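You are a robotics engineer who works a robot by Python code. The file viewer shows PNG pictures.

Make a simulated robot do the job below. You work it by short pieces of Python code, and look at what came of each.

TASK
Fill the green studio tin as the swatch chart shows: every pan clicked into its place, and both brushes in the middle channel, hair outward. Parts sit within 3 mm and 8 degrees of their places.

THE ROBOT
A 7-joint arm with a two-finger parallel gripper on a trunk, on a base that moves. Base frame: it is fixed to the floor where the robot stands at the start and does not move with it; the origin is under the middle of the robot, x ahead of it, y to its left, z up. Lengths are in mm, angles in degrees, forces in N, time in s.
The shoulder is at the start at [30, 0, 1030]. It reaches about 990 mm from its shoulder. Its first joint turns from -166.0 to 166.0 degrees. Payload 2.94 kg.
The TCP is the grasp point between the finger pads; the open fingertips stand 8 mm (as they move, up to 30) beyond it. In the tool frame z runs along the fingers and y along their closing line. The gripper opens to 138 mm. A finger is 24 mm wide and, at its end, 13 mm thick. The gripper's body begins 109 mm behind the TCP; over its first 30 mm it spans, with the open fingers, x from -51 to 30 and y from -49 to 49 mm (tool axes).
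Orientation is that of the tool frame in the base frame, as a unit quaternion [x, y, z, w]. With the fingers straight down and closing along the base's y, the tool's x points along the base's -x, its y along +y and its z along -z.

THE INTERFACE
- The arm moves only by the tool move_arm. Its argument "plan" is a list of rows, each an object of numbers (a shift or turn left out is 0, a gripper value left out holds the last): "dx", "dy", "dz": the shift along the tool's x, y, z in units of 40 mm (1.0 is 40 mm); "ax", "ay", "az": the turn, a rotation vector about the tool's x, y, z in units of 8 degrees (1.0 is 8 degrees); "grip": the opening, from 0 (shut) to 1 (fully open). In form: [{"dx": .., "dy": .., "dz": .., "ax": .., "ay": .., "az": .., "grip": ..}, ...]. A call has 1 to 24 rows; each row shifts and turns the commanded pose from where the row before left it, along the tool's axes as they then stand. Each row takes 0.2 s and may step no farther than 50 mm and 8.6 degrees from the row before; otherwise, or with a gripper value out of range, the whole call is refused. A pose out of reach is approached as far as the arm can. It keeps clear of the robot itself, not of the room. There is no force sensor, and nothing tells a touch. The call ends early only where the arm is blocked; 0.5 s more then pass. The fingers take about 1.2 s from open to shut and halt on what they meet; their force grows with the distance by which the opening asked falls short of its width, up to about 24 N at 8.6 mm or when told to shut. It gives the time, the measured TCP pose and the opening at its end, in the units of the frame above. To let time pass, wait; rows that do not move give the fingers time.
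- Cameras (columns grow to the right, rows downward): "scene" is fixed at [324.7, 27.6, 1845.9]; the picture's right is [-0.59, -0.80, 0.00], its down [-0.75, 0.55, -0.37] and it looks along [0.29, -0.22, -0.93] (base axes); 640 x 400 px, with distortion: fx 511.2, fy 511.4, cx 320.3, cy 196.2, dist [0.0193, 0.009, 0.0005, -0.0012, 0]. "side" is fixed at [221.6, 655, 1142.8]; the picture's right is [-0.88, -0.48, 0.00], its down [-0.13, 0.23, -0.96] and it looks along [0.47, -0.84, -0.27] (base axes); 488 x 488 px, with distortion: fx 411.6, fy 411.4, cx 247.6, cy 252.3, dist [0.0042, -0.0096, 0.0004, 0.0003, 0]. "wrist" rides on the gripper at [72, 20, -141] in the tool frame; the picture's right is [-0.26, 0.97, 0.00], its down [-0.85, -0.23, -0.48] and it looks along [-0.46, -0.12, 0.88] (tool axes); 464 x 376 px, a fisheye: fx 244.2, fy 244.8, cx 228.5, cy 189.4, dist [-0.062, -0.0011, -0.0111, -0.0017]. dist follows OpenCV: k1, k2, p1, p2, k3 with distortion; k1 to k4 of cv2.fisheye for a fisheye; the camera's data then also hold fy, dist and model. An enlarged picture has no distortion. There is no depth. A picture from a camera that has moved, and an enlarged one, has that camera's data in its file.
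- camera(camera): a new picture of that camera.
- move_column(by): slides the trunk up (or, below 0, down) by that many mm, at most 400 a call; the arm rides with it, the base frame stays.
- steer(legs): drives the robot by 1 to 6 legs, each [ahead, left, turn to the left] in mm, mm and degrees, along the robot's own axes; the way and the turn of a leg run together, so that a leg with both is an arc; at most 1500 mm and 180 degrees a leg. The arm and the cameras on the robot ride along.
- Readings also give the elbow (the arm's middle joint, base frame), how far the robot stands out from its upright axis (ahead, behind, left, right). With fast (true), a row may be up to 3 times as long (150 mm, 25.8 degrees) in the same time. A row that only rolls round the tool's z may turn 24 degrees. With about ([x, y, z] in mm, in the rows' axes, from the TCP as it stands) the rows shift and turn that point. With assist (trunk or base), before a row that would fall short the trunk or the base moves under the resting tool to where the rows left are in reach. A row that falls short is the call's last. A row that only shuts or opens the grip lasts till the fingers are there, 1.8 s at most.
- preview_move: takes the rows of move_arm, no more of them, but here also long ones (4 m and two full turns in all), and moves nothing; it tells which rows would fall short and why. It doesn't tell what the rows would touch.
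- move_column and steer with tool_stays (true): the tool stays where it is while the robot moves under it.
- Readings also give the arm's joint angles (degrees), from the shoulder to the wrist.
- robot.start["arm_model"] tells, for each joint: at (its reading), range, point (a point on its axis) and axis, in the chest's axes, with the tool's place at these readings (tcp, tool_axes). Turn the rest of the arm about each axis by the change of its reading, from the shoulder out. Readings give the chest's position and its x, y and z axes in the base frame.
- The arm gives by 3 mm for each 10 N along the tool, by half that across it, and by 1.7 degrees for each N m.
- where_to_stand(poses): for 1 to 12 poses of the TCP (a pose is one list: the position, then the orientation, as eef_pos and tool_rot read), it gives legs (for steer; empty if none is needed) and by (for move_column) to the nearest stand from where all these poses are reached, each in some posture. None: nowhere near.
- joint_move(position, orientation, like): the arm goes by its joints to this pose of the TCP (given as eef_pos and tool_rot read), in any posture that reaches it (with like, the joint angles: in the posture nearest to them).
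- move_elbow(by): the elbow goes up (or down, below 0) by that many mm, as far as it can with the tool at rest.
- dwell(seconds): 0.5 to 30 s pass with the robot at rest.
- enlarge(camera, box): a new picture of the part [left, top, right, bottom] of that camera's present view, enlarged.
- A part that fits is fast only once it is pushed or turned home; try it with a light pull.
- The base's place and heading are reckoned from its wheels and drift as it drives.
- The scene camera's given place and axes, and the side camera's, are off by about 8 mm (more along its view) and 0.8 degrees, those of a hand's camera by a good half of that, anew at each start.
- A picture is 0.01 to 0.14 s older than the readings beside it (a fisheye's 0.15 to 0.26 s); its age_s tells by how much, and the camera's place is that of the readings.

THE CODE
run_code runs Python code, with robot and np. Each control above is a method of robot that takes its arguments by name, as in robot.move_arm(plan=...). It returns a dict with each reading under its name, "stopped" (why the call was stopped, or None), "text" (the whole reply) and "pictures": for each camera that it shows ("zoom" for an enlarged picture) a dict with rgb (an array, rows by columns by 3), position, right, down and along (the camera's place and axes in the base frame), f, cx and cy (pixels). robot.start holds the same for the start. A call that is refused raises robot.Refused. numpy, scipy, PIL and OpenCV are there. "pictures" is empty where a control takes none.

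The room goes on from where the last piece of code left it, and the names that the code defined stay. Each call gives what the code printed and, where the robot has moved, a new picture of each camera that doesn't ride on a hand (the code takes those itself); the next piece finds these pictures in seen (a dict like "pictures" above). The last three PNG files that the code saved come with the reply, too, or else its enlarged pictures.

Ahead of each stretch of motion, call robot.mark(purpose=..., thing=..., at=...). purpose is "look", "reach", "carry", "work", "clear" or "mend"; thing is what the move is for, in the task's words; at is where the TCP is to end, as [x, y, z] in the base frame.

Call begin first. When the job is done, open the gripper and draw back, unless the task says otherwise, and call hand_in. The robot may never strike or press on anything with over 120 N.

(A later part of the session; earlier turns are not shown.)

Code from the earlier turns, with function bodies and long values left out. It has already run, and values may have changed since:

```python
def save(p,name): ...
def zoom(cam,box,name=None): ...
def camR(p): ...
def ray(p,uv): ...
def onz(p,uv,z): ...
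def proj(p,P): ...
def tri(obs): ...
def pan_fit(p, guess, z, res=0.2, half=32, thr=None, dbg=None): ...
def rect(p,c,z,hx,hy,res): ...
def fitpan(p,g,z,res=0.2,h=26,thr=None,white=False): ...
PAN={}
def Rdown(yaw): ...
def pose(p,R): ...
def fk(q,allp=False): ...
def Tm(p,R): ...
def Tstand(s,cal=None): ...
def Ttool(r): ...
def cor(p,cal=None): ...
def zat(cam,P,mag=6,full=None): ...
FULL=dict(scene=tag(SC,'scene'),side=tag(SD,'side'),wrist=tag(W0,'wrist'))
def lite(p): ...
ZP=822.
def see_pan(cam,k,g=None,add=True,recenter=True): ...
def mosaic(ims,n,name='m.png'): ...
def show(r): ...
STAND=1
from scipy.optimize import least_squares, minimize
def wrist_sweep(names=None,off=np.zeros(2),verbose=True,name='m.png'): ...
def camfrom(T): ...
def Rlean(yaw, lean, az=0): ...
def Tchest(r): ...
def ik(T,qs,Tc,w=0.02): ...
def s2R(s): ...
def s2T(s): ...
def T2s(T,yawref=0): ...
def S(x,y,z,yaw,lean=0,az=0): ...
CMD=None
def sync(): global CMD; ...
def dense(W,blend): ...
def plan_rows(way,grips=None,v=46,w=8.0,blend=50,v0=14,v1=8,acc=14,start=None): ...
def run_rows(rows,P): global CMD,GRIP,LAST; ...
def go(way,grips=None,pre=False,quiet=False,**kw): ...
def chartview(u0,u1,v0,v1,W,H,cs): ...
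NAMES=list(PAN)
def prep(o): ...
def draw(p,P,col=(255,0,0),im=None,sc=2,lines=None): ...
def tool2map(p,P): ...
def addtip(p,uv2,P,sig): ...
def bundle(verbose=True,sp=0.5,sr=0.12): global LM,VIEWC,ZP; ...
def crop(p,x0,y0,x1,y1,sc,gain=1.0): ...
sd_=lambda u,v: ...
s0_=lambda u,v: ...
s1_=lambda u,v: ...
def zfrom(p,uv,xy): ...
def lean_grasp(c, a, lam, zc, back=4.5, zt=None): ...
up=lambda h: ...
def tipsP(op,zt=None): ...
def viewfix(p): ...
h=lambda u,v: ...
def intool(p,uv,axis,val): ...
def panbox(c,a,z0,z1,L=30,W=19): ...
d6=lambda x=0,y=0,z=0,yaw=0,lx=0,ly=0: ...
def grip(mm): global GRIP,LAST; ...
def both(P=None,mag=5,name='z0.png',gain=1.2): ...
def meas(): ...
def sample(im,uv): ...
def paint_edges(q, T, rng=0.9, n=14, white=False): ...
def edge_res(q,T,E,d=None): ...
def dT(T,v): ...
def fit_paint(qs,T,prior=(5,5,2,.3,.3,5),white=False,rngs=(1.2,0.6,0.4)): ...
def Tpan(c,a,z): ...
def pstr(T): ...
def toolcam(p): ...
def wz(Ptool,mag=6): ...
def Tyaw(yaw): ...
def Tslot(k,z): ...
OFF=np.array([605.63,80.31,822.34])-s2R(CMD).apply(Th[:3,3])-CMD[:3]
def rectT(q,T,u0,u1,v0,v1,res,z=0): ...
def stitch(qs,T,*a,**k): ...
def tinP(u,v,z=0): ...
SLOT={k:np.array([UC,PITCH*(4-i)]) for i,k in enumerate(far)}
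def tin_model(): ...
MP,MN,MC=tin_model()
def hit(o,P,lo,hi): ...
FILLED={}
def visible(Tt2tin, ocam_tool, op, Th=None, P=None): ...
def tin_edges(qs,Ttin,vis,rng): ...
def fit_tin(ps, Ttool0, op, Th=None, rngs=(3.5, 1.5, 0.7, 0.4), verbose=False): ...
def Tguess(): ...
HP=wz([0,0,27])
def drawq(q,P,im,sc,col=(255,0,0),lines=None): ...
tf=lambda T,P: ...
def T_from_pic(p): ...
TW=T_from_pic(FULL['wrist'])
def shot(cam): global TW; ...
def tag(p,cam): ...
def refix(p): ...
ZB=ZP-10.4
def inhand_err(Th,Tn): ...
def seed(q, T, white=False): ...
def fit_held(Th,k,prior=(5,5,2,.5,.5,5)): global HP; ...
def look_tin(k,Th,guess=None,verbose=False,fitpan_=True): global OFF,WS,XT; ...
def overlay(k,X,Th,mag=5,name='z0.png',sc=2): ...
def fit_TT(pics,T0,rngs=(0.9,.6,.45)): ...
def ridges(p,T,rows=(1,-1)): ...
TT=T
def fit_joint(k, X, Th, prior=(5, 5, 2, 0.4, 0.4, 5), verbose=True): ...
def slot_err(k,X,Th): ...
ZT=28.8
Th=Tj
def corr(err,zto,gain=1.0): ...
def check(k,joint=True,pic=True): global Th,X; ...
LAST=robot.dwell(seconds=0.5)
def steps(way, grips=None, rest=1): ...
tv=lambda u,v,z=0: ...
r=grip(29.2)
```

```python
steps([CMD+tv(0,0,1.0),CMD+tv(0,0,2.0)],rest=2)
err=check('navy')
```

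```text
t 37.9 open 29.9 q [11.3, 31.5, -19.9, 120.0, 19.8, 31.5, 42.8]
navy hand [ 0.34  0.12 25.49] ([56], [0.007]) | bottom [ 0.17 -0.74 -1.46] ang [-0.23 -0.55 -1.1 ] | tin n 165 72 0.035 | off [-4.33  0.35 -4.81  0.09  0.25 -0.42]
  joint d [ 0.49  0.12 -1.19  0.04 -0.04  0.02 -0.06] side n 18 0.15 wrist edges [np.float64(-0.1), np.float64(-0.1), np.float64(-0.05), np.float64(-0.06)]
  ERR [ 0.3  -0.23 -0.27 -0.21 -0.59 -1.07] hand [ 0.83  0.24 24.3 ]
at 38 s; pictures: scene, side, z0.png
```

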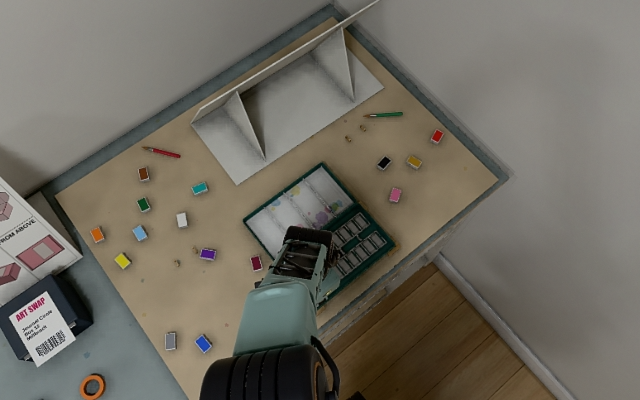

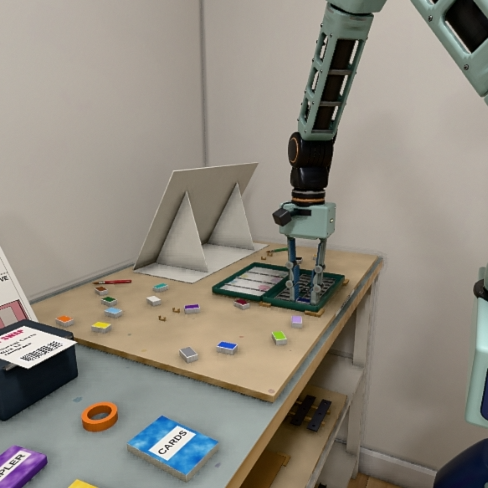

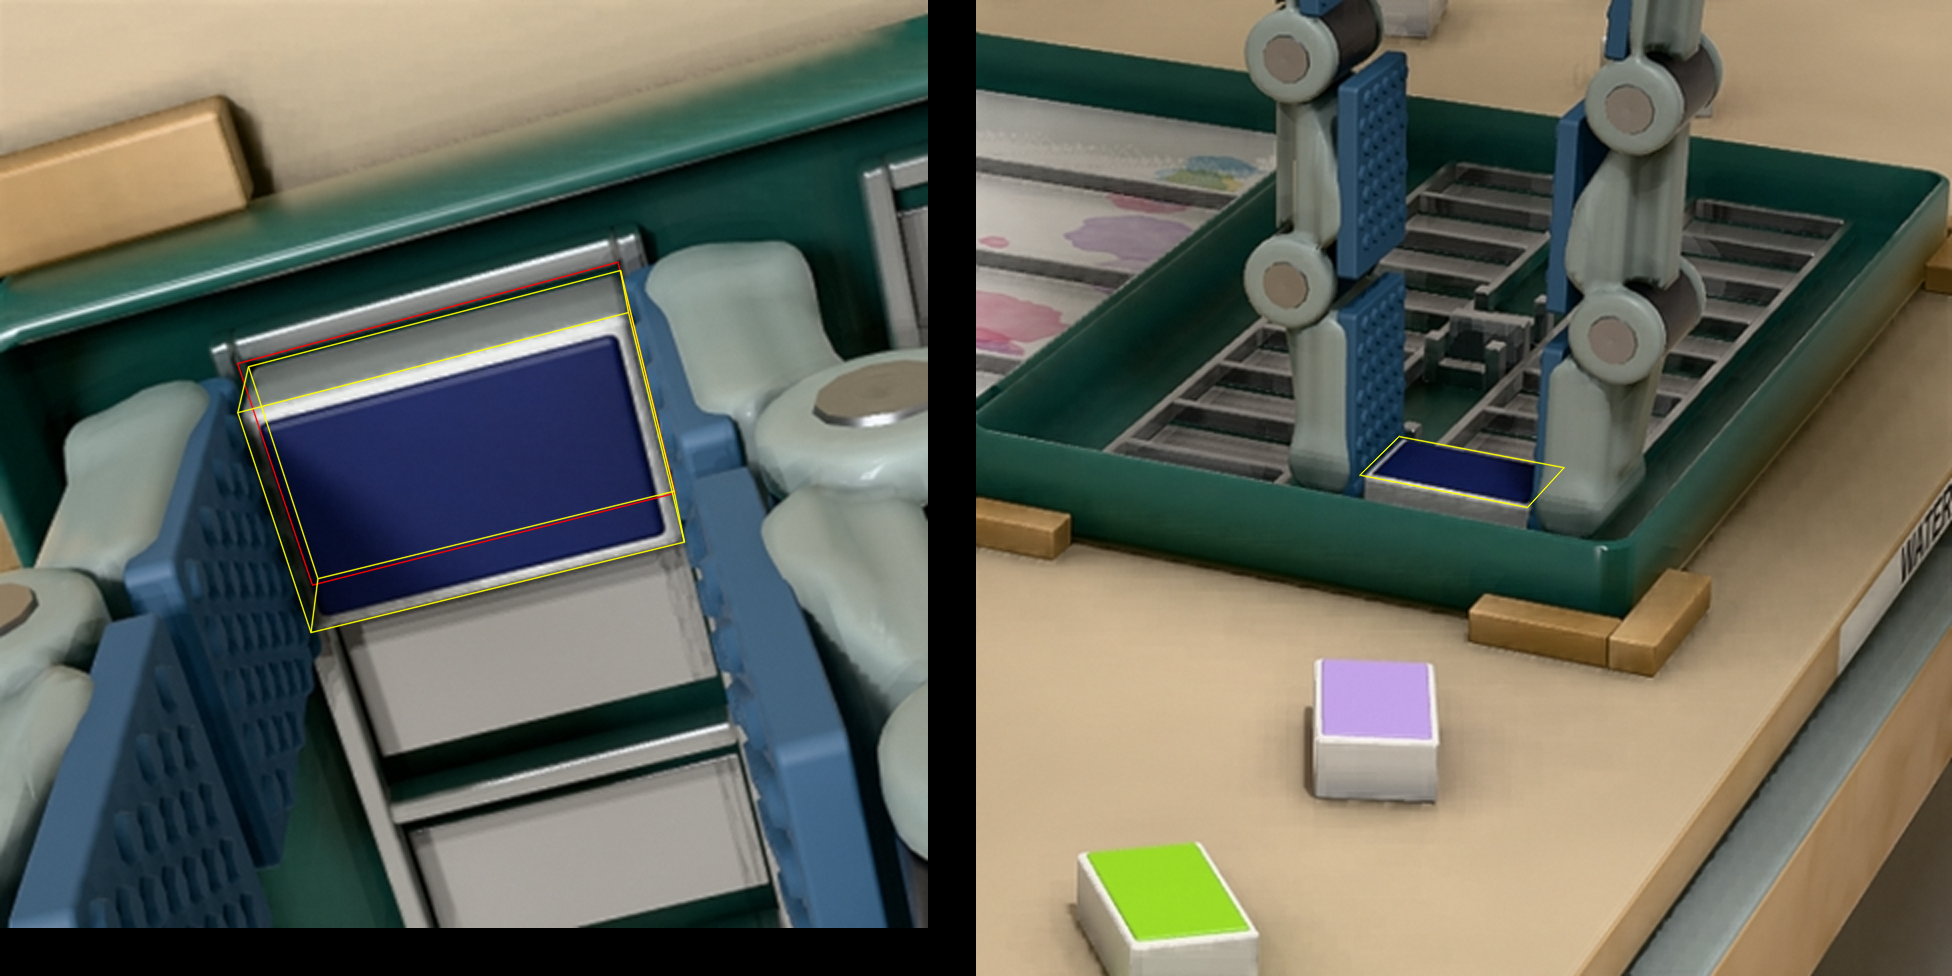

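```python
steps([CMD+tv(0,0,-2.0),CMD+tv(0,0,-3.8)],rest=0)
r=grip(36)
steps([CMD+tv(0,0,4),CMD+tv(0,0,8.5)],rest=2)
def seat_check(k,z0=7.4,pic=True,name='z0.png',X=None):
    # pose of a pan lying in its slot, in the tin frame
    global HP
    FILLED[k]=z0
    if X is None:X,_,_=look_tin(k,None)
    T0=np.linalg.inv(X)@Tm(np.r_[SLOT[k],z0],np.eye(3))
    T,i=fit_held(T0,k,prior=(5,5,2,2,2,5));Tj=fit_joint(k,X,T,prior=(5,5,2,1,1,5),verbose=False)
    e=slot_err(k,X,Tj);print(k,'SEAT wrist',slot_err(k,X,T),i['n'],'joint',e,'| off',T2s(TT@X,CMD[3])-CMD)
    if pic:overlay(k,X,Tj,name=name)
    return e
e=seat_check('navy')
```

```text
t 38.6 open 29.9 q [11.7, 31.8, -19.6, 120.1, 20.1, 31.2, 42.4]
t 40.1 open 35.9 q [11.2, 30.7, -20.2, 120.3, 19.5, 32.0, 42.9]
navy SEAT wrist [-0.4  -0.73 -3.84  0.01  0.09 -0.24] [56] joint [-0.32 -0.37 -3.    0.02  0.09 -0.11] | off [-5.66  0.22 -4.39  0.1   0.06 -0.24]
at 40 s; pictures: scene, side, z0.png
```

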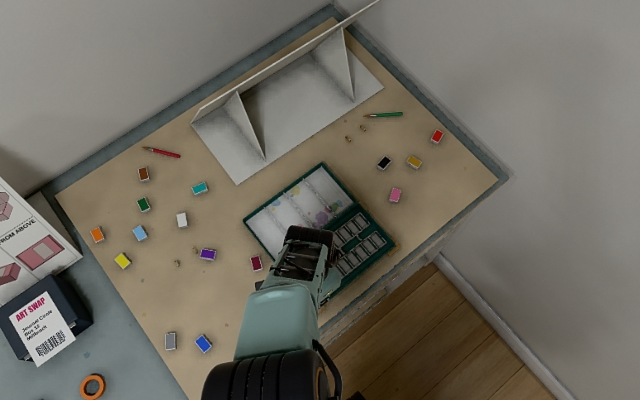

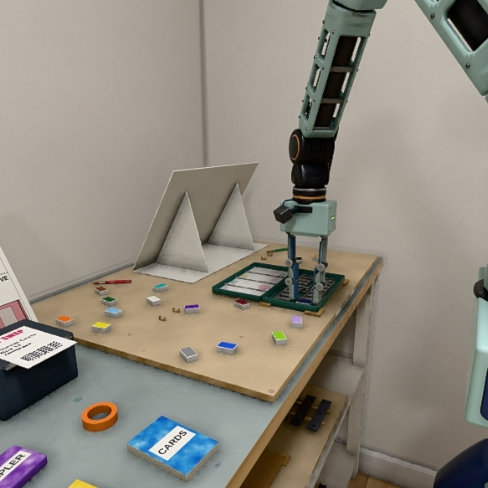

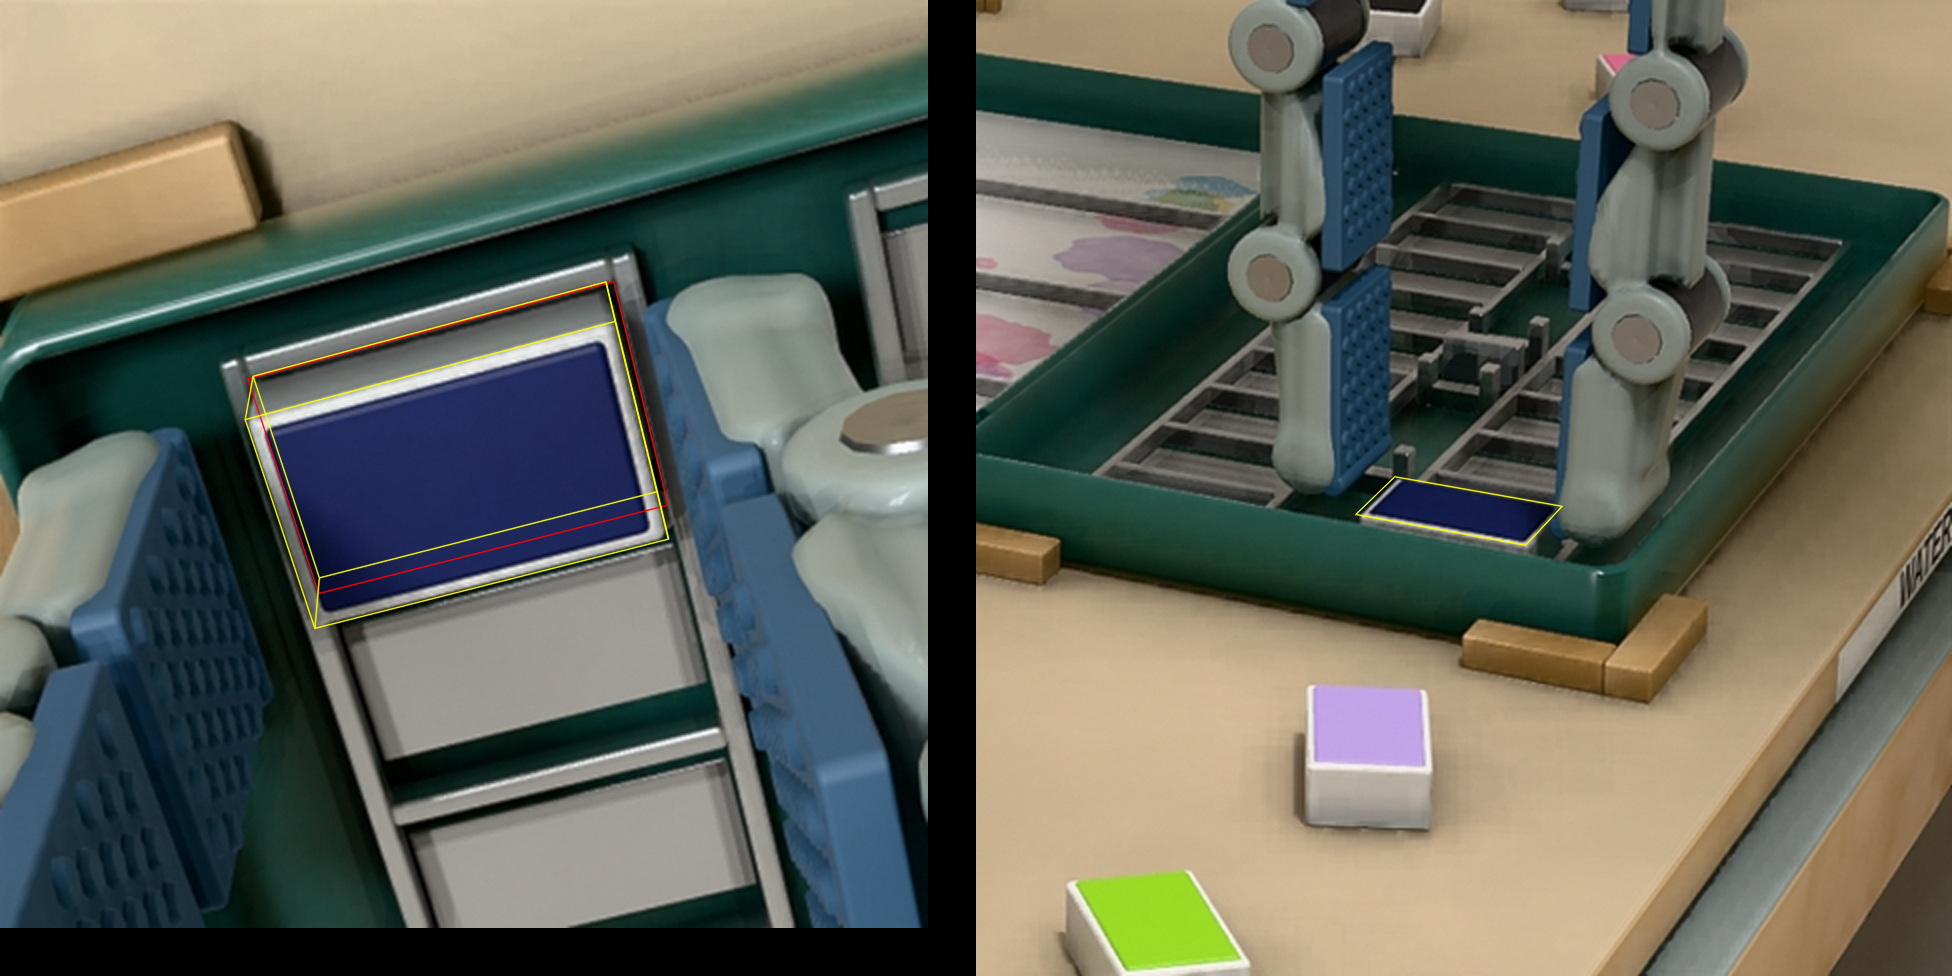

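```python
X=XT;tipz=(X@[0,0,29.8,1])[:3]-np.r_[SLOT['navy'],7.4];print('tip over paint',tipz)
r=grip(0);show(r)
c0=CMD+tv(-tipz[0],-tipz[1],0);hz=tipz[2]
steps([c0+up(-hz+1),c0+up(-hz-3),c0+up(-hz-6),c0+up(-hz-9.5)],rest=2)
X,_,_=look_tin('navy',None);print('pressed: tip',(X@[0,0,29.8,1])[:3]-np.r_[SLOT['navy'],7.4],'off',OFF)
A,B=both(name='z1.png')
steps([c0+up(-hz-3),c0+up(-hz+3),c0+up(-hz+6)],[0,12/138,36/138],rest=3)
e=seat_check('navy')
```

```text
tip over paint [-1.46 -0.89  2.35]
t 40.9 pos [495.7, -78.6, 862.0] rot [0.697, 0.717, 0.001, 0.001] open 0.0 q [11.2, 30.7, -20.2, 120.3, 19.5, 32.1, 42.9] stop None
t 42.2 open 0.0 q [11.5, 31.8, -19.7, 119.7, 20.1, 31.5, 42.7]
pressed: tip [ 1.38 -0.33 -3.39] off [-4.31  0.02  1.72]
t 43.5 open 35.8 q [10.5, 30.4, -20.6, 119.7, 19.2, 32.9, 43.6]
navy SEAT wrist [-0.15 -0.43 -3.98  0.03 -0.27 -0.25] [56] joint [-0.07  0.05 -2.85 -0.01 -0.01 -0.1 ] | off [-3.83  1.05 -3.95  0.14  0.38 -0.21]
at 44 s; pictures: scene, side, z1.png, z0.png
```

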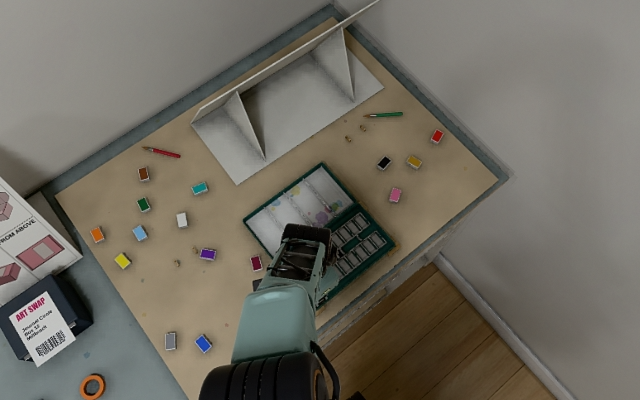

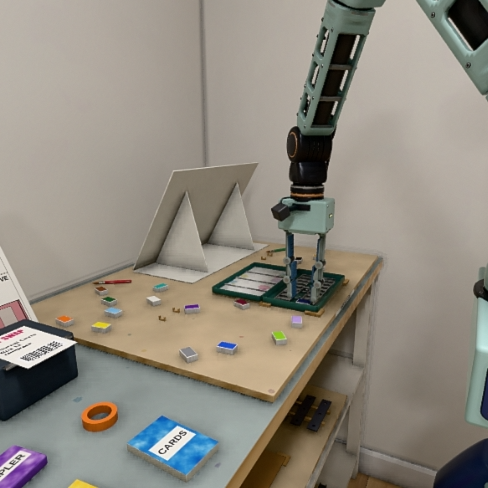

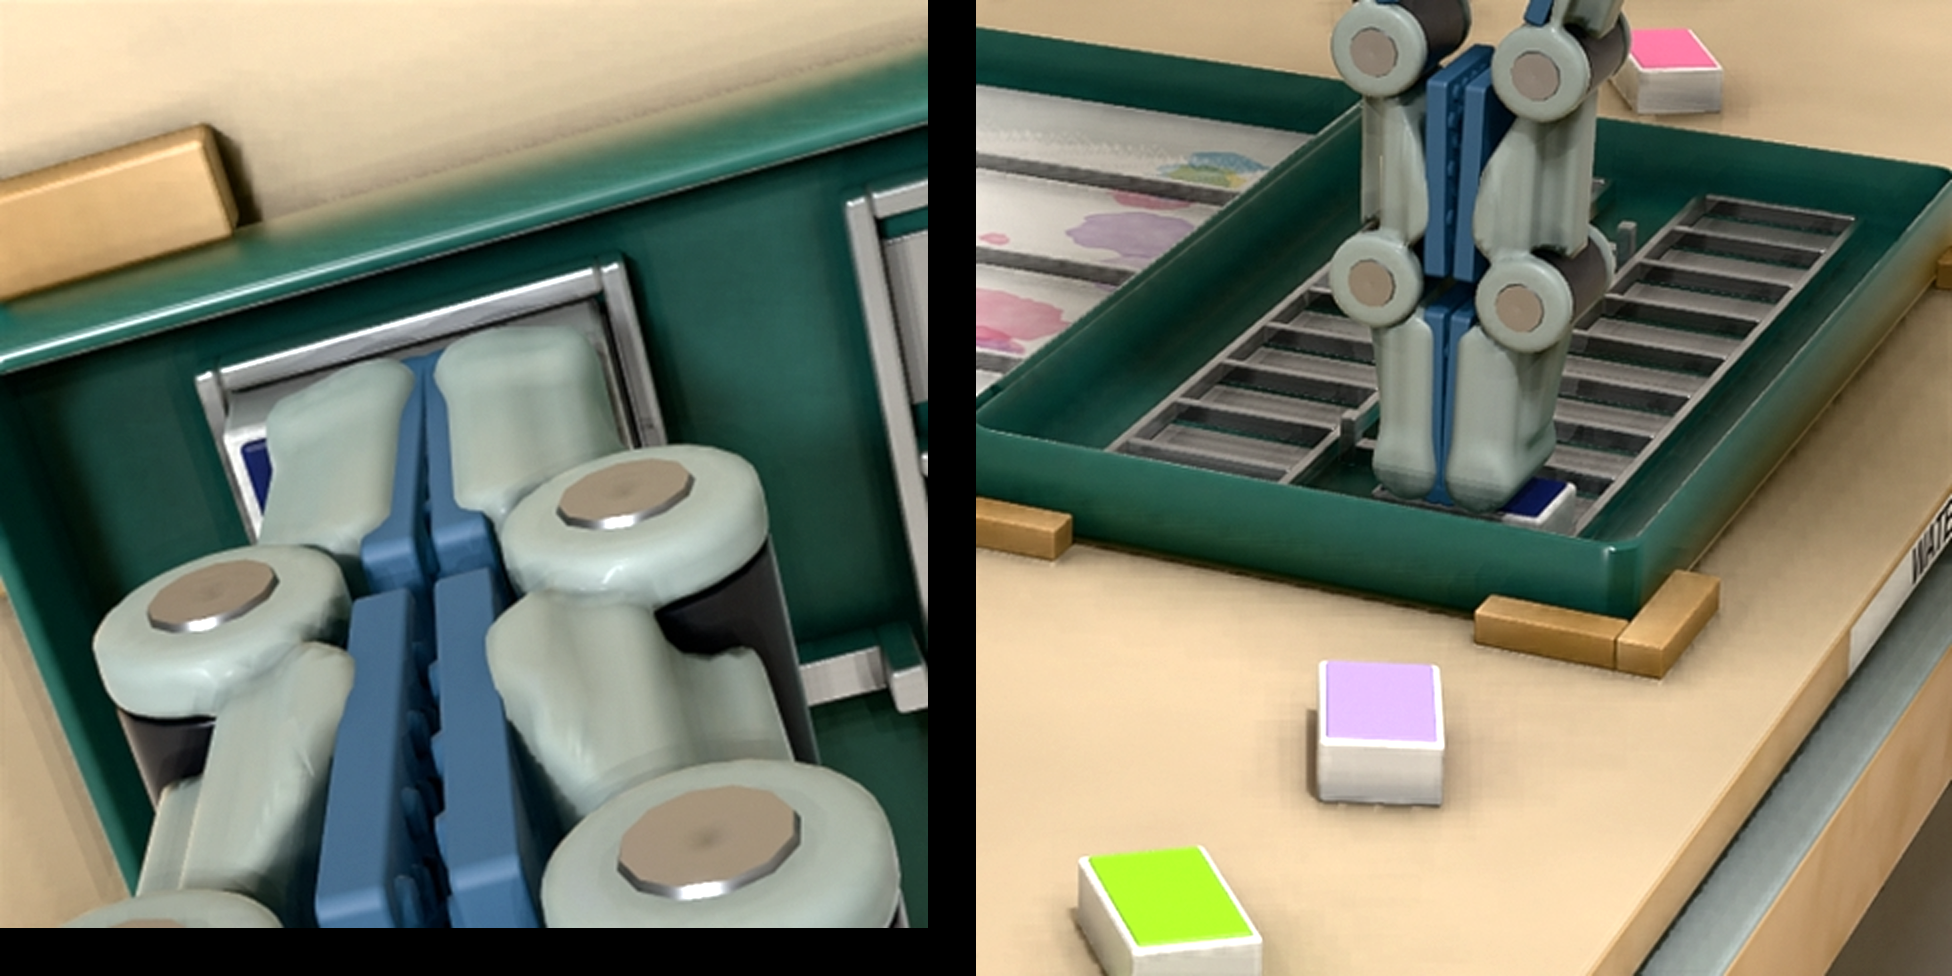

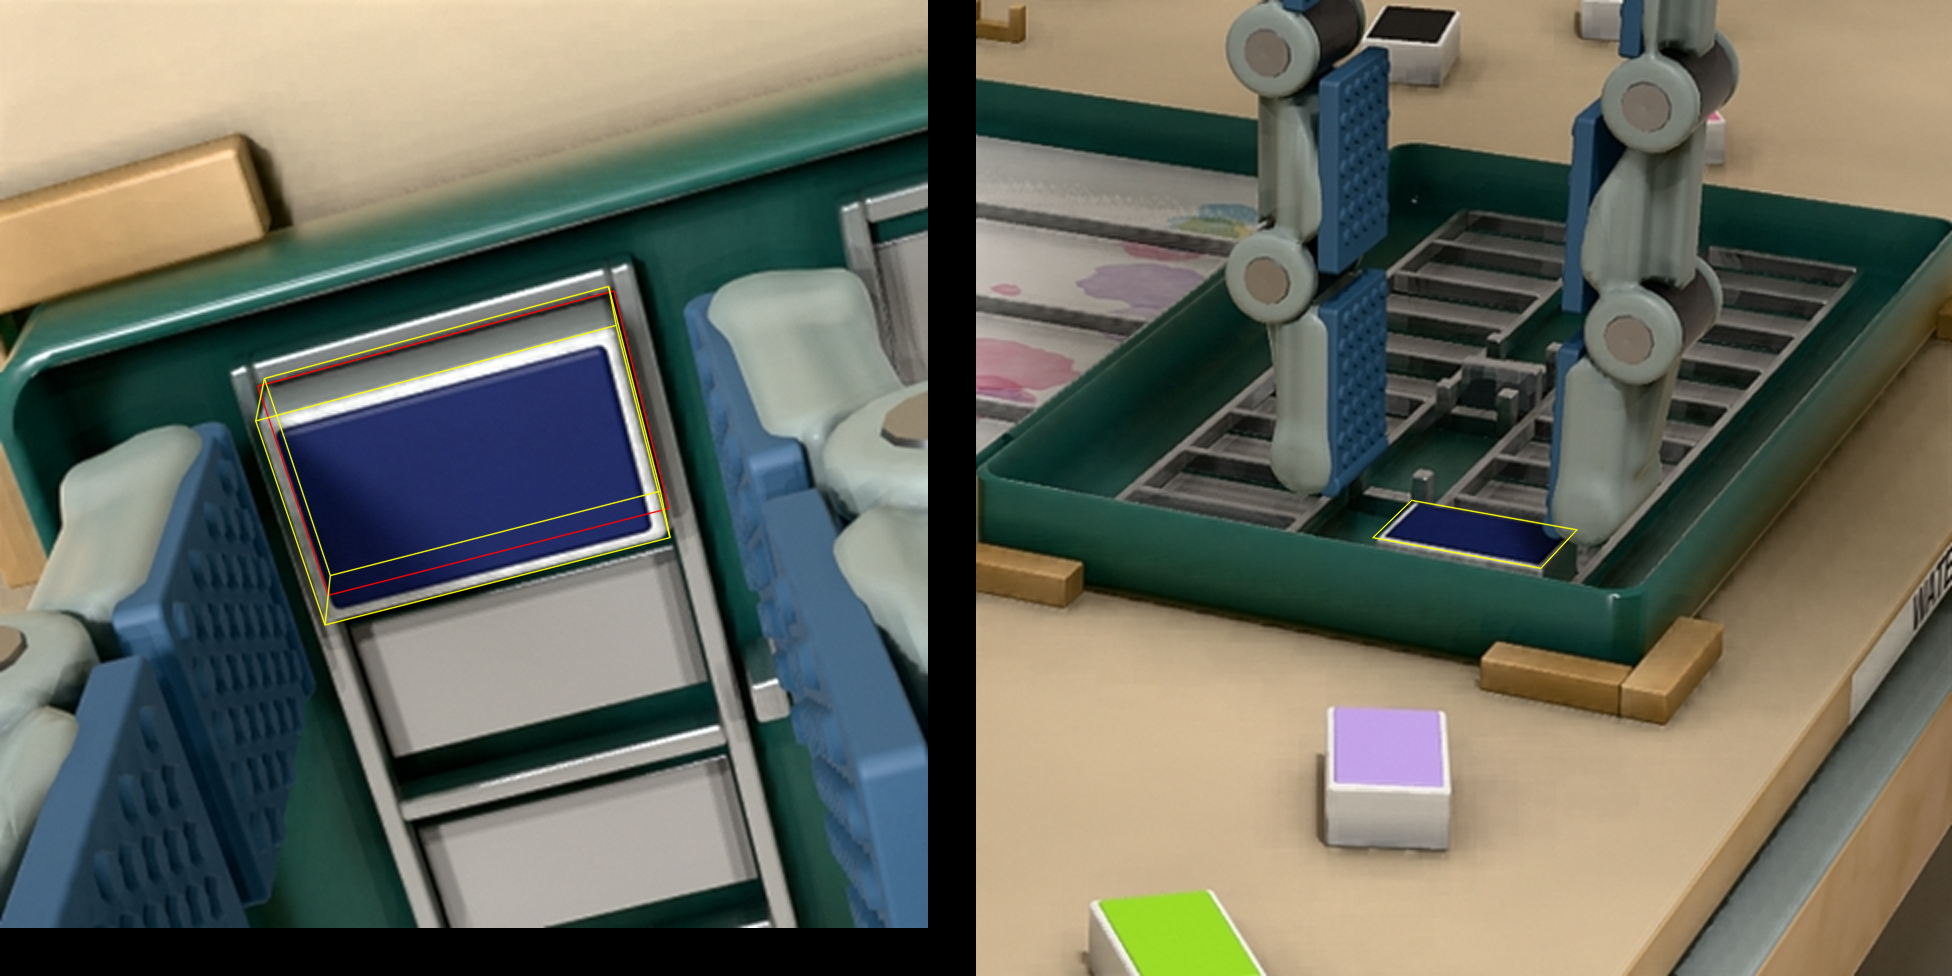

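```python
ZS=7.5;FILLED['navy']=ZS;CLICKED=['navy']
def finger_occ(o,Pt,op,Th=None,m=1.0):
    occ=np.zeros(len(Pt),bool)
    for s in(1,-1):
        for (y0,y1,z0,z1,xw) in((op/2-0.5*m,op/2+15,0,ZT+1.2*m,12+m),(op/2-1.5,op/2+27,-62,5,18),(min(op/2-1.5,14),max(op/2+27,45),-112,-55,18)):
            occ|=hit(o,Pt,[-xw,min(s*y0,s*y1),z0],[xw,max(s*y0,s*y1),z1])
    occ|=hit(o,Pt,[-51,-52,-200],[33,52,-106])
    if Th is not None:
        Hi=np.linalg.inv(Th);occ|=hit(tf(Hi,[o])[0],tf(Hi,Pt),[-16,-10.7,-11.4],[16,10.7,1])
    return occ
def intoframe(q,Ti):
    q=dict(q);q['position']=tf(Ti,[q['position']])[0]
    for kk in('right','down','along'):q[kk]=Ti[:3,:3]@q[kk]
    return q
def seated_edges(qs,X,op,Th,rng,skip=None):
    # paint edges of clicked pans: model points, normals (tin frame) and rays (tool frame)
    Xi=np.linalg.inv(X);Ps=[];Ns=[];Ds=[];o=qs[0]['position']
    for k in CLICKED:
        if k=='white' or k==skip:continue
        T=Xi@Tm(np.r_[SLOT[k],ZS],np.eye(3));best=None
        for q in qs:
            uv=proj(q,tf(T,panbox([0,0],0,0,0)[:4]));H,W=q['rgb'].shape[:2];mg=min(uv.min(),W-uv[:,0].max(),H-uv[:,1].max())
            if best is None or mg>best[0]:best=(mg,q)
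        if best[0]<-60:continue
        q=best[1];E=paint_edges(q,T,rng,n=7)
        if not E:continue
        P=np.array([e[0] for e in E]);N=np.array([e[1] for e in E])
        ok=~(finger_occ(o,tf(T,P+N*1.0),op,Th,2.5)|finger_occ(o,tf(T,P-N*1.0),op,Th,2.5))
        for j in np.nonzero(ok)[0]:Ps.append(P[j]+np.r_[SLOT[k],ZS]);Ns.append(N[j]);Ds.append(ray(q,[E[j][3]])[0])
    return np.array(Ps).reshape(-1,3),np.array(Ns).reshape(-1,3),np.array(Ds).reshape(-1,3)
def fit_tin(ps,Ttool0,op,Th=None,rngs=(3.0,1.5,0.7,0.4),verbose=False,focus=None,skip=None):
    qs=[toolcam(p) for p in ps];o=qs[0]['position'];X0=np.linalg.inv(TT)@Ttool0
    piv=Tm([0,0,ZT],np.eye(3));pivi=np.linalg.inv(piv)
    mk=lambda v:dT(X0@piv,v)@pivi
    v=np.zeros(8)
    for rng in rngs:
        X=mk(v);vis=visible(X,o,op,Th)
        if rng>1.6:vis&=(MC<2)|(MC>3)
        ii,D=tin_edges(qs,np.linalg.inv(X),vis,rng);ii=ii.astype(int);D=D.reshape(-1,3)
        P2,N2,D2=seated_edges(qs,X,op,Th,min(rng,2.0),skip)
        P=np.vstack([MP[ii],P2]);N=np.vstack([MN[ii],N2]);DD=np.vstack([D,D2]);ty=np.r_[np.zeros(len(ii)),np.ones(len(P2))].astype(int)
        def res(v):
            X=mk(v);ot=(X@np.r_[o,1])[:3];d=DD@X[:3,:3].T;Q=ot+d*((P[:,2]-ot[2])/d[:,2])[:,None]
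            return ((Q-P)*N).sum(1)-v[6+ty]
        f=lambda v:np.r_[res(v)/0.15,v/np.r_[2,2,1.0,.12,.12,.3,.05,.05]]
        s=least_squares(f,v,loss='cauchy',f_scale=max(1.0,rng*2));v=s.x
    r=res(v)
    if verbose:print('n',len(ii),len(P2),'med',np.median(abs(r)).round(3),'v',v)
    return mk(v),dict(n=len(P),med=float(np.median(abs(r))),ii=ii,r=r,nv=int((abs(N[:,1])>.5).sum()))
def fit_joint(k,X,Th,prior=(5,5,2,.4,.4,5),verbose=True):
    M=TT@X;qw=toolcam(HP);B=zat('side',(M@Th)[:3,3]);qs=intoframe(cor(B),np.linalg.inv(M));op=LAST['opening']
    Ew=paint_edges(qw,Th,.35,white=(k=='white'));dw=ray(qw,[e[3] for e in Ew]);v=np.zeros(7);prior=np.r_[prior,.06]
    for rng in(3.0,1.5):
        T=dT(Th,v);Es=paint_edges(qs,T,rng,n=24);ol=tf(np.linalg.inv(T),[qs['position']])[0]
        Es=[e for e in Es if e[1]@(ol-e[0])>0]
        if Es:
            occ=finger_occ(qs['position'],tf(T,[e[0] for e in Es]),op,None,1.5);Es=[e for e,oc in zip(Es,occ) if not oc]
        Es=[e for e in Es if abs(e[1][1])>.5 or USE_END]
        ds=ray(qs,[e[3] for e in Es]) if Es else None
        f=lambda v:np.r_[(edge_res(qw,dT(Th,v),Ew,dw)-v[6])/.3,edge_res(qs,dT(Th,v),Es,ds)/.5 if Es else [],v/prior]
        v=least_squares(f,v,loss='cauchy',f_scale=3).x
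    T=dT(Th,v)
    if verbose:print('  joint d',v,'side n',len(Es),edge_res(qs,T,Es,ds).std().round(2) if Es else None)
    return T
USE_END=False
def localize(verbose=True,maxn=9,skip=()):
    # tool pose in the map from the pans that the hand camera sees
    FULL['wrist']=shot('wrist');M0=Tstand(STAND)@TW;Mi=np.linalg.inv(M0);o=toolcam(FULL['wrist'])['position'];L=[]
    for k in NAMES:
        if k in skip or k=='white':continue
        if k in CLICKED:P=tinP(*SLOT[k],ZS);a=pstr(TT)[3]
        elif PAN[k].get('gone'):continue
        else:P=np.r_[PAN[k]['c'],ZP];a=PAN[k]['a']
        Pt=tf(Mi,panbox(P,a,P[2],P[2],34,23)[:4]);uv=proj(toolcam(FULL['wrist']),Pt)
        if uv.min()<6 or uv[:,0].max()>458 or uv[:,1].max()>300 or np.hypot(*(uv-[228,189]).T).max()>235 or finger_occ(o,Pt,LAST['opening']).any():continue
        L.append((np.linalg.norm(Pt[0]-o),k,P,a))
    L.sort(key=lambda l:l[0]);loose=[l for l in L if l[1] not in CLICKED][:maxn];st=[l for l in L if l[1] in CLICKED];L=loose+st[::max(1,len(st)//3)]
    obs=[]
    for _,k,P,a in L:
        p=wz(tf(Mi,[P])[0]);q=intoframe(toolcam(p),M0)
        try:
            c,aa,s,_=fitpan(q,P[:2],P[2]);c,aa,s,_=fitpan(q,c,P[2])
        except Exception:continue
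        if abs(s[0]-27.3)<1.8 and abs(s[1]-16.4)<1.2:
            d=np.r_[c,P[2]]-q['position'];obs.append((k,P,Mi[:3,:3]@d/np.linalg.norm(d)))
    piv=Tm([0,0,ZT],np.eye(3));mk=lambda v:dT(M0@piv,v)@np.linalg.inv(piv)
    def res(v):
        M=mk(v);oo=tf(M,[o])[0];out=[]
        for k,P,d in obs:
            d=M[:3,:3]@d;w=P-oo;out.append(w-(w@d)*d)
        return np.ravel(out)
    s=least_squares(lambda v:np.r_[res(v)/.2,v/np.r_[LOCP,LOCP,1,.15,.15,.2]],np.zeros(6),loss='soft_l1',f_scale=2);M=mk(s.x)
    st=T2s(M,CMD[3])
    if verbose:print('loc n',len(obs),'rms',res(s.x).std().round(2) if obs else None,'v',s.x,'true-cmd',st-CMD)
    return M
LOCP=1.2
M=localize();X,_,_=look_tin('navy',None,verbose=True);print(T2s(TT@X,CMD[3])-CMD)
```

```text
loc n 2 rms 0.02 v [-1.12 -0.36 -0.74  0.03 -0.02 -0.02] true-cmd [-4.11  1.75 -3.17  0.1   0.07  0.05]
n 193 28 med 0.04 v [-0.64 -1.15 -1.42 -0.1  -0.22 -0.03  0.   -0.05]
[-3.65  1.03 -3.84  0.12  0.2  -0.16]
at 44 s; pictures: 599_zoom.png, 600_zoom.png, 601_zoom.png
```

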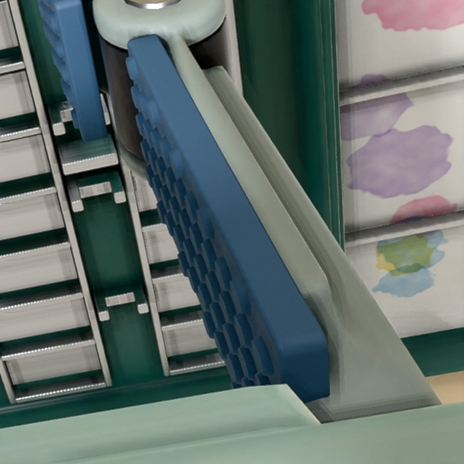

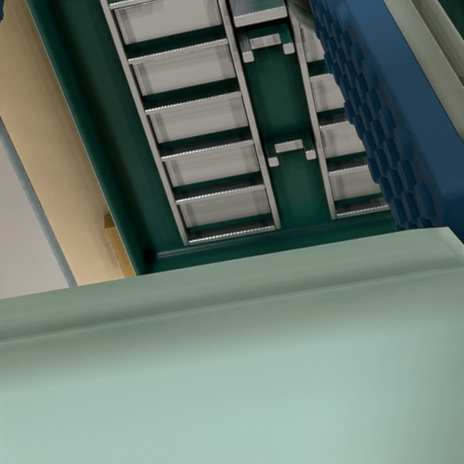

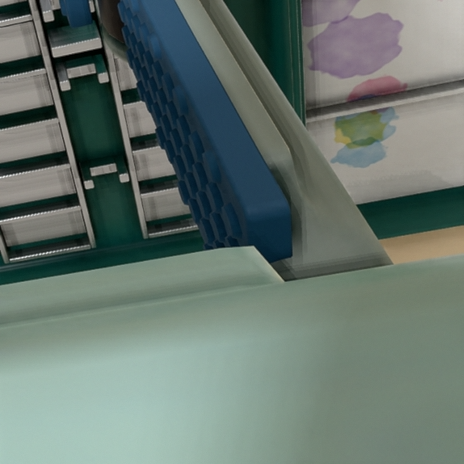

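```python
OFFLOG=[(np.array([496,-80.]),np.array([-4.0,0.8,-3.8])),(np.array([960,148.]),np.array([-2.4,0,-1.3]))]
def offat(p):
    w=np.array([1/(np.linalg.norm(np.array(p[:2])-a)+25)**3 for a,b in OFFLOG]);w=w*np.linspace(0.6,1,len(w))
    return (w[:,None]*np.array([b for a,b in OFFLOG])).sum(0)/w.sum()
def tocmd(s):
    s=s.copy();s[:3]-=offat(s[:2]);return s
def logoff(M):
    global OFF
    st=T2s(M,CMD[3]);OFF=st[:3]-CMD[:3];OFFLOG.append((st[:2].copy(),OFF.copy()))
LABEL=dict(navy='navy',brown='brown',teal='turquoise',green='dark green',white='white',orange='orange',sky='pale blue',yellow='lemon',purple='violet',wine='maroon',lav='lilac',lime='lime',blue='cobalt',grey='grey',black='ink black',ochre='ochre',pink='pink',red='scarlet')
def mark(purpose,k,s):robot.mark(purpose=purpose,thing=(LABEL[k]+' pan') if k in LABEL else k,at=[float(round(v,1)) for v in s[:3]])
def at_pan(k,G,name='z0.png'):
    # where the hand really is against the wanted grasp G; returns the error (true - wanted)
    global Th,MG
    M=localize(skip=(k,));T0=np.linalg.inv(M)@Tpan(PAN[k]['c'],PAN[k]['a'],ZP)
    T,i=fit_held(T0,k,prior=(5,5,.3,.2,.2,5));MG=M;Th=T
    dm=(M@T)[:3,3]-np.r_[PAN[k]['c'],ZP];da=(pstr(M@T)[3]-PAN[k]['a']+90)%180-90
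    e=T2s(M,CMD[3])-G;e[:2]-=dm[:2];e[3]-=da;logoff(M)
    print(k,'seen-map',dm,round(da,2),i['n'],'| hand err',e)
    overlay(None,np.linalg.inv(TT)@M,T,name=name);return e
k='brown';G=lean_grasp(PAN[k]['c'],PAN[k]['a'],22,ZB+4.5,back=4);Gc=tocmd(G)
way=[CMD+up(45),(CMD+Gc)/2+d6(0,25,62),Gc+up(45),Gc]
rows,P=go(way,[None,32/138,None,None],pre=True,blend=[35,150,35],v1=5,acc=10)
mark('reach',k,G)
go(way,[None,32/138,None,None],blend=[35,150,35],v1=5,acc=10)
e=at_pan(k,G)
```

```text
15 every row is in reach
t 47.0 n 15 cmd [923.78  62.02 850.28 -19.09  20.79  -7.2 ] err [-4.78  2.08 -3.98 -0.14 -0.06 -0.17] open 32.3 q [-1.0, 72.9, -8.3, 38.6, 1.0, 47.9, 18.8] chest [100.0, 117.5, 1119.9]
loc n 2 rms 0.02 v [ 0.56  0.28 -0.03 -0.   -0.   -0.05] true-cmd [-5.55  0.6  -3.9  -0.12 -0.07 -0.22]
brown seen-map [-0.31  0.25  0.47] -0.15 [56] | hand err [-2.83  0.34 -2.57  0.03 -0.07 -0.22]
at 47 s; pictures: scene, side, z0.png
```

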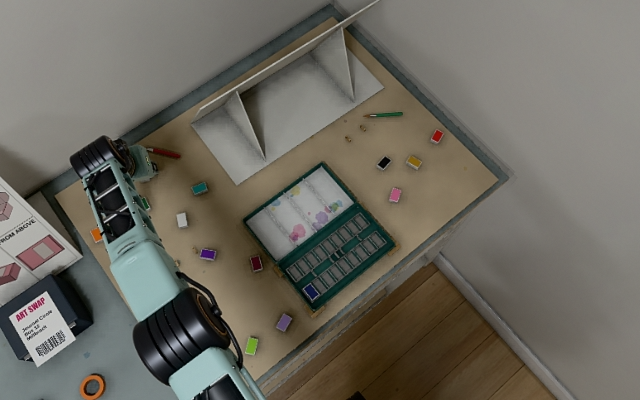

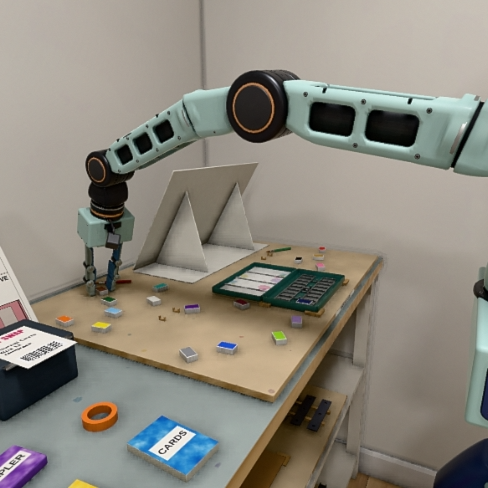

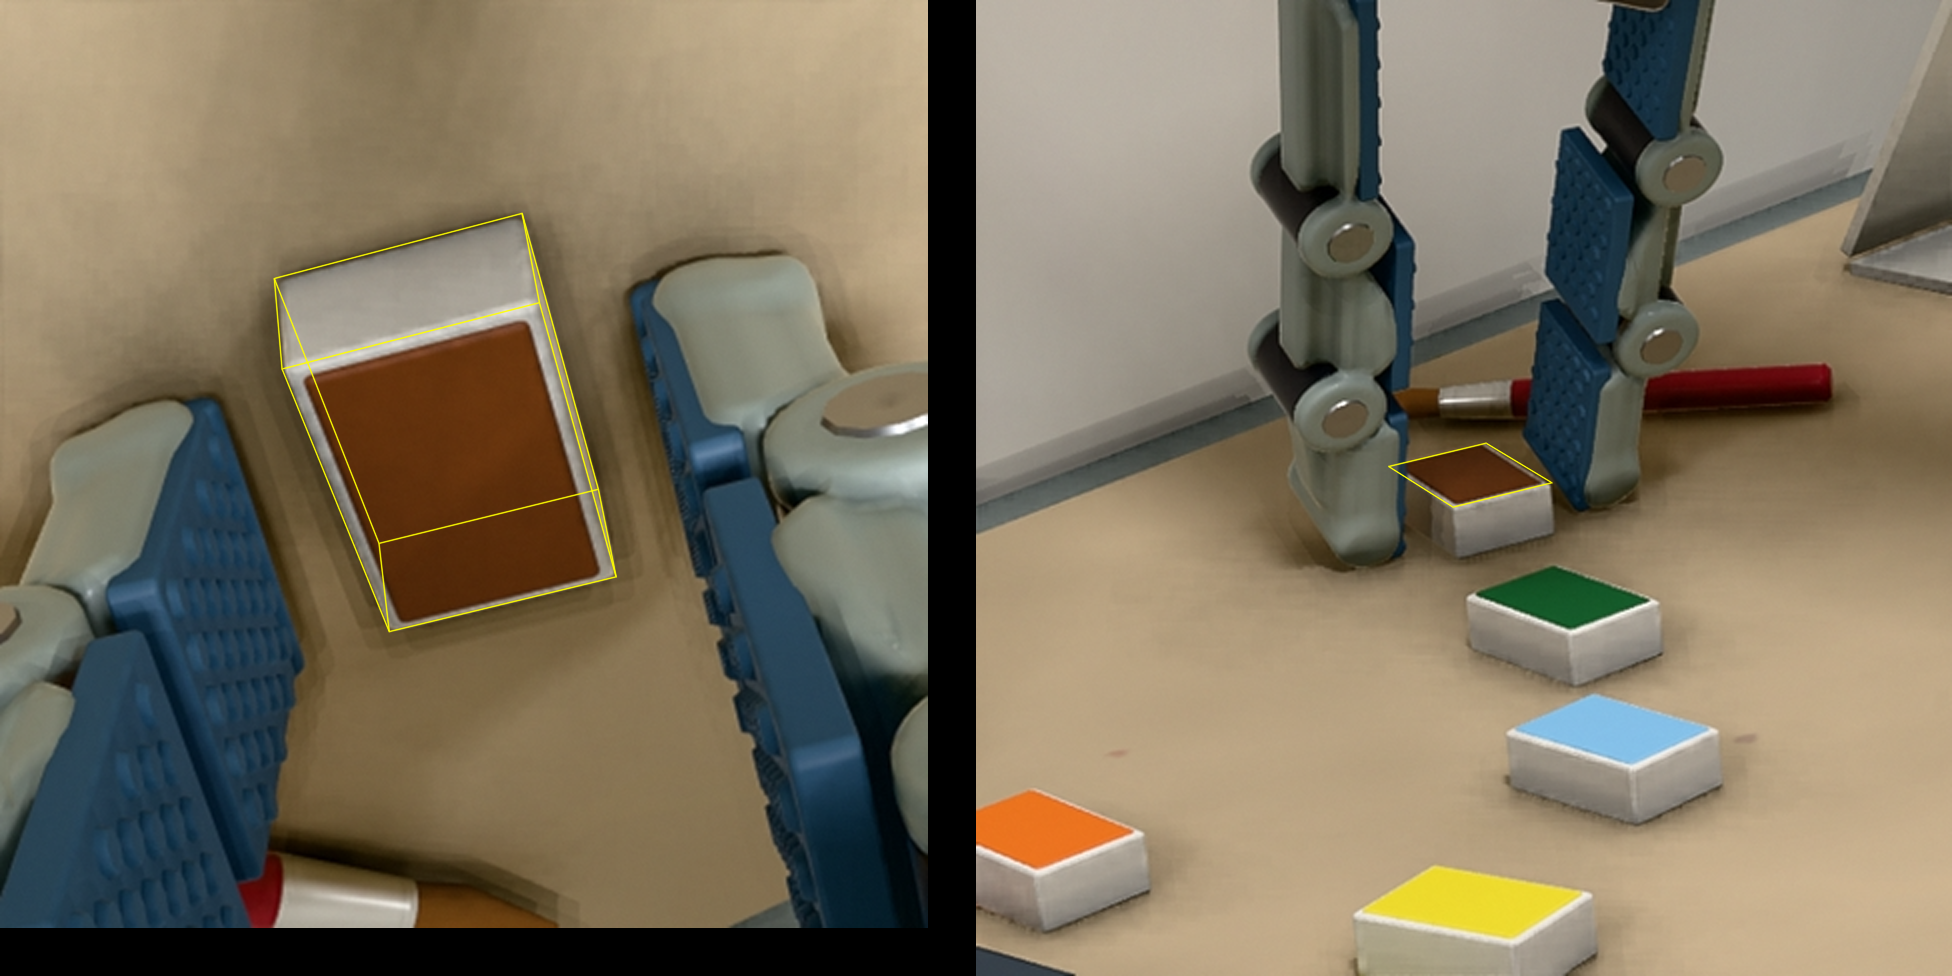

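```python
del OFFLOG[1]
def close_on(e,width,force=6.0,tol=(1.5,0.6)):
    d=-e.copy();d[4:]=0
    if np.abs(d[:2]).max()<tol[0] and abs(d[2])<tol[1] and abs(d[3])<2:
        r=grip(width-force)
    else:
        steps([CMD+d*0.6,CMD+d],[None,(width+5)/138],rest=0);r=grip(width-force)
    print('open',r['opening']);return r
e[2]-=0.4
close_on(e,19)
e2=at_pan(k,G)
```

```text
t 47.7 open 24.4 q [-0.8, 73.6, -8.3, 36.5, 1.0, 49.3, 18.7]
open 19.2
loc n 2 rms 0.02 v [ 0.96 -0.55 -0.12 -0.02 -0.   -0.06] true-cmd [-5.75  0.69 -2.98 -0.13 -0.13 -0.13]
brown seen-map [-0.41  0.53  0.81] -0.16 [56] | hand err [-0.09 -0.18  1.32  0.   -0.13 -0.13]
at 49 s; pictures: scene, side, z0.png
```

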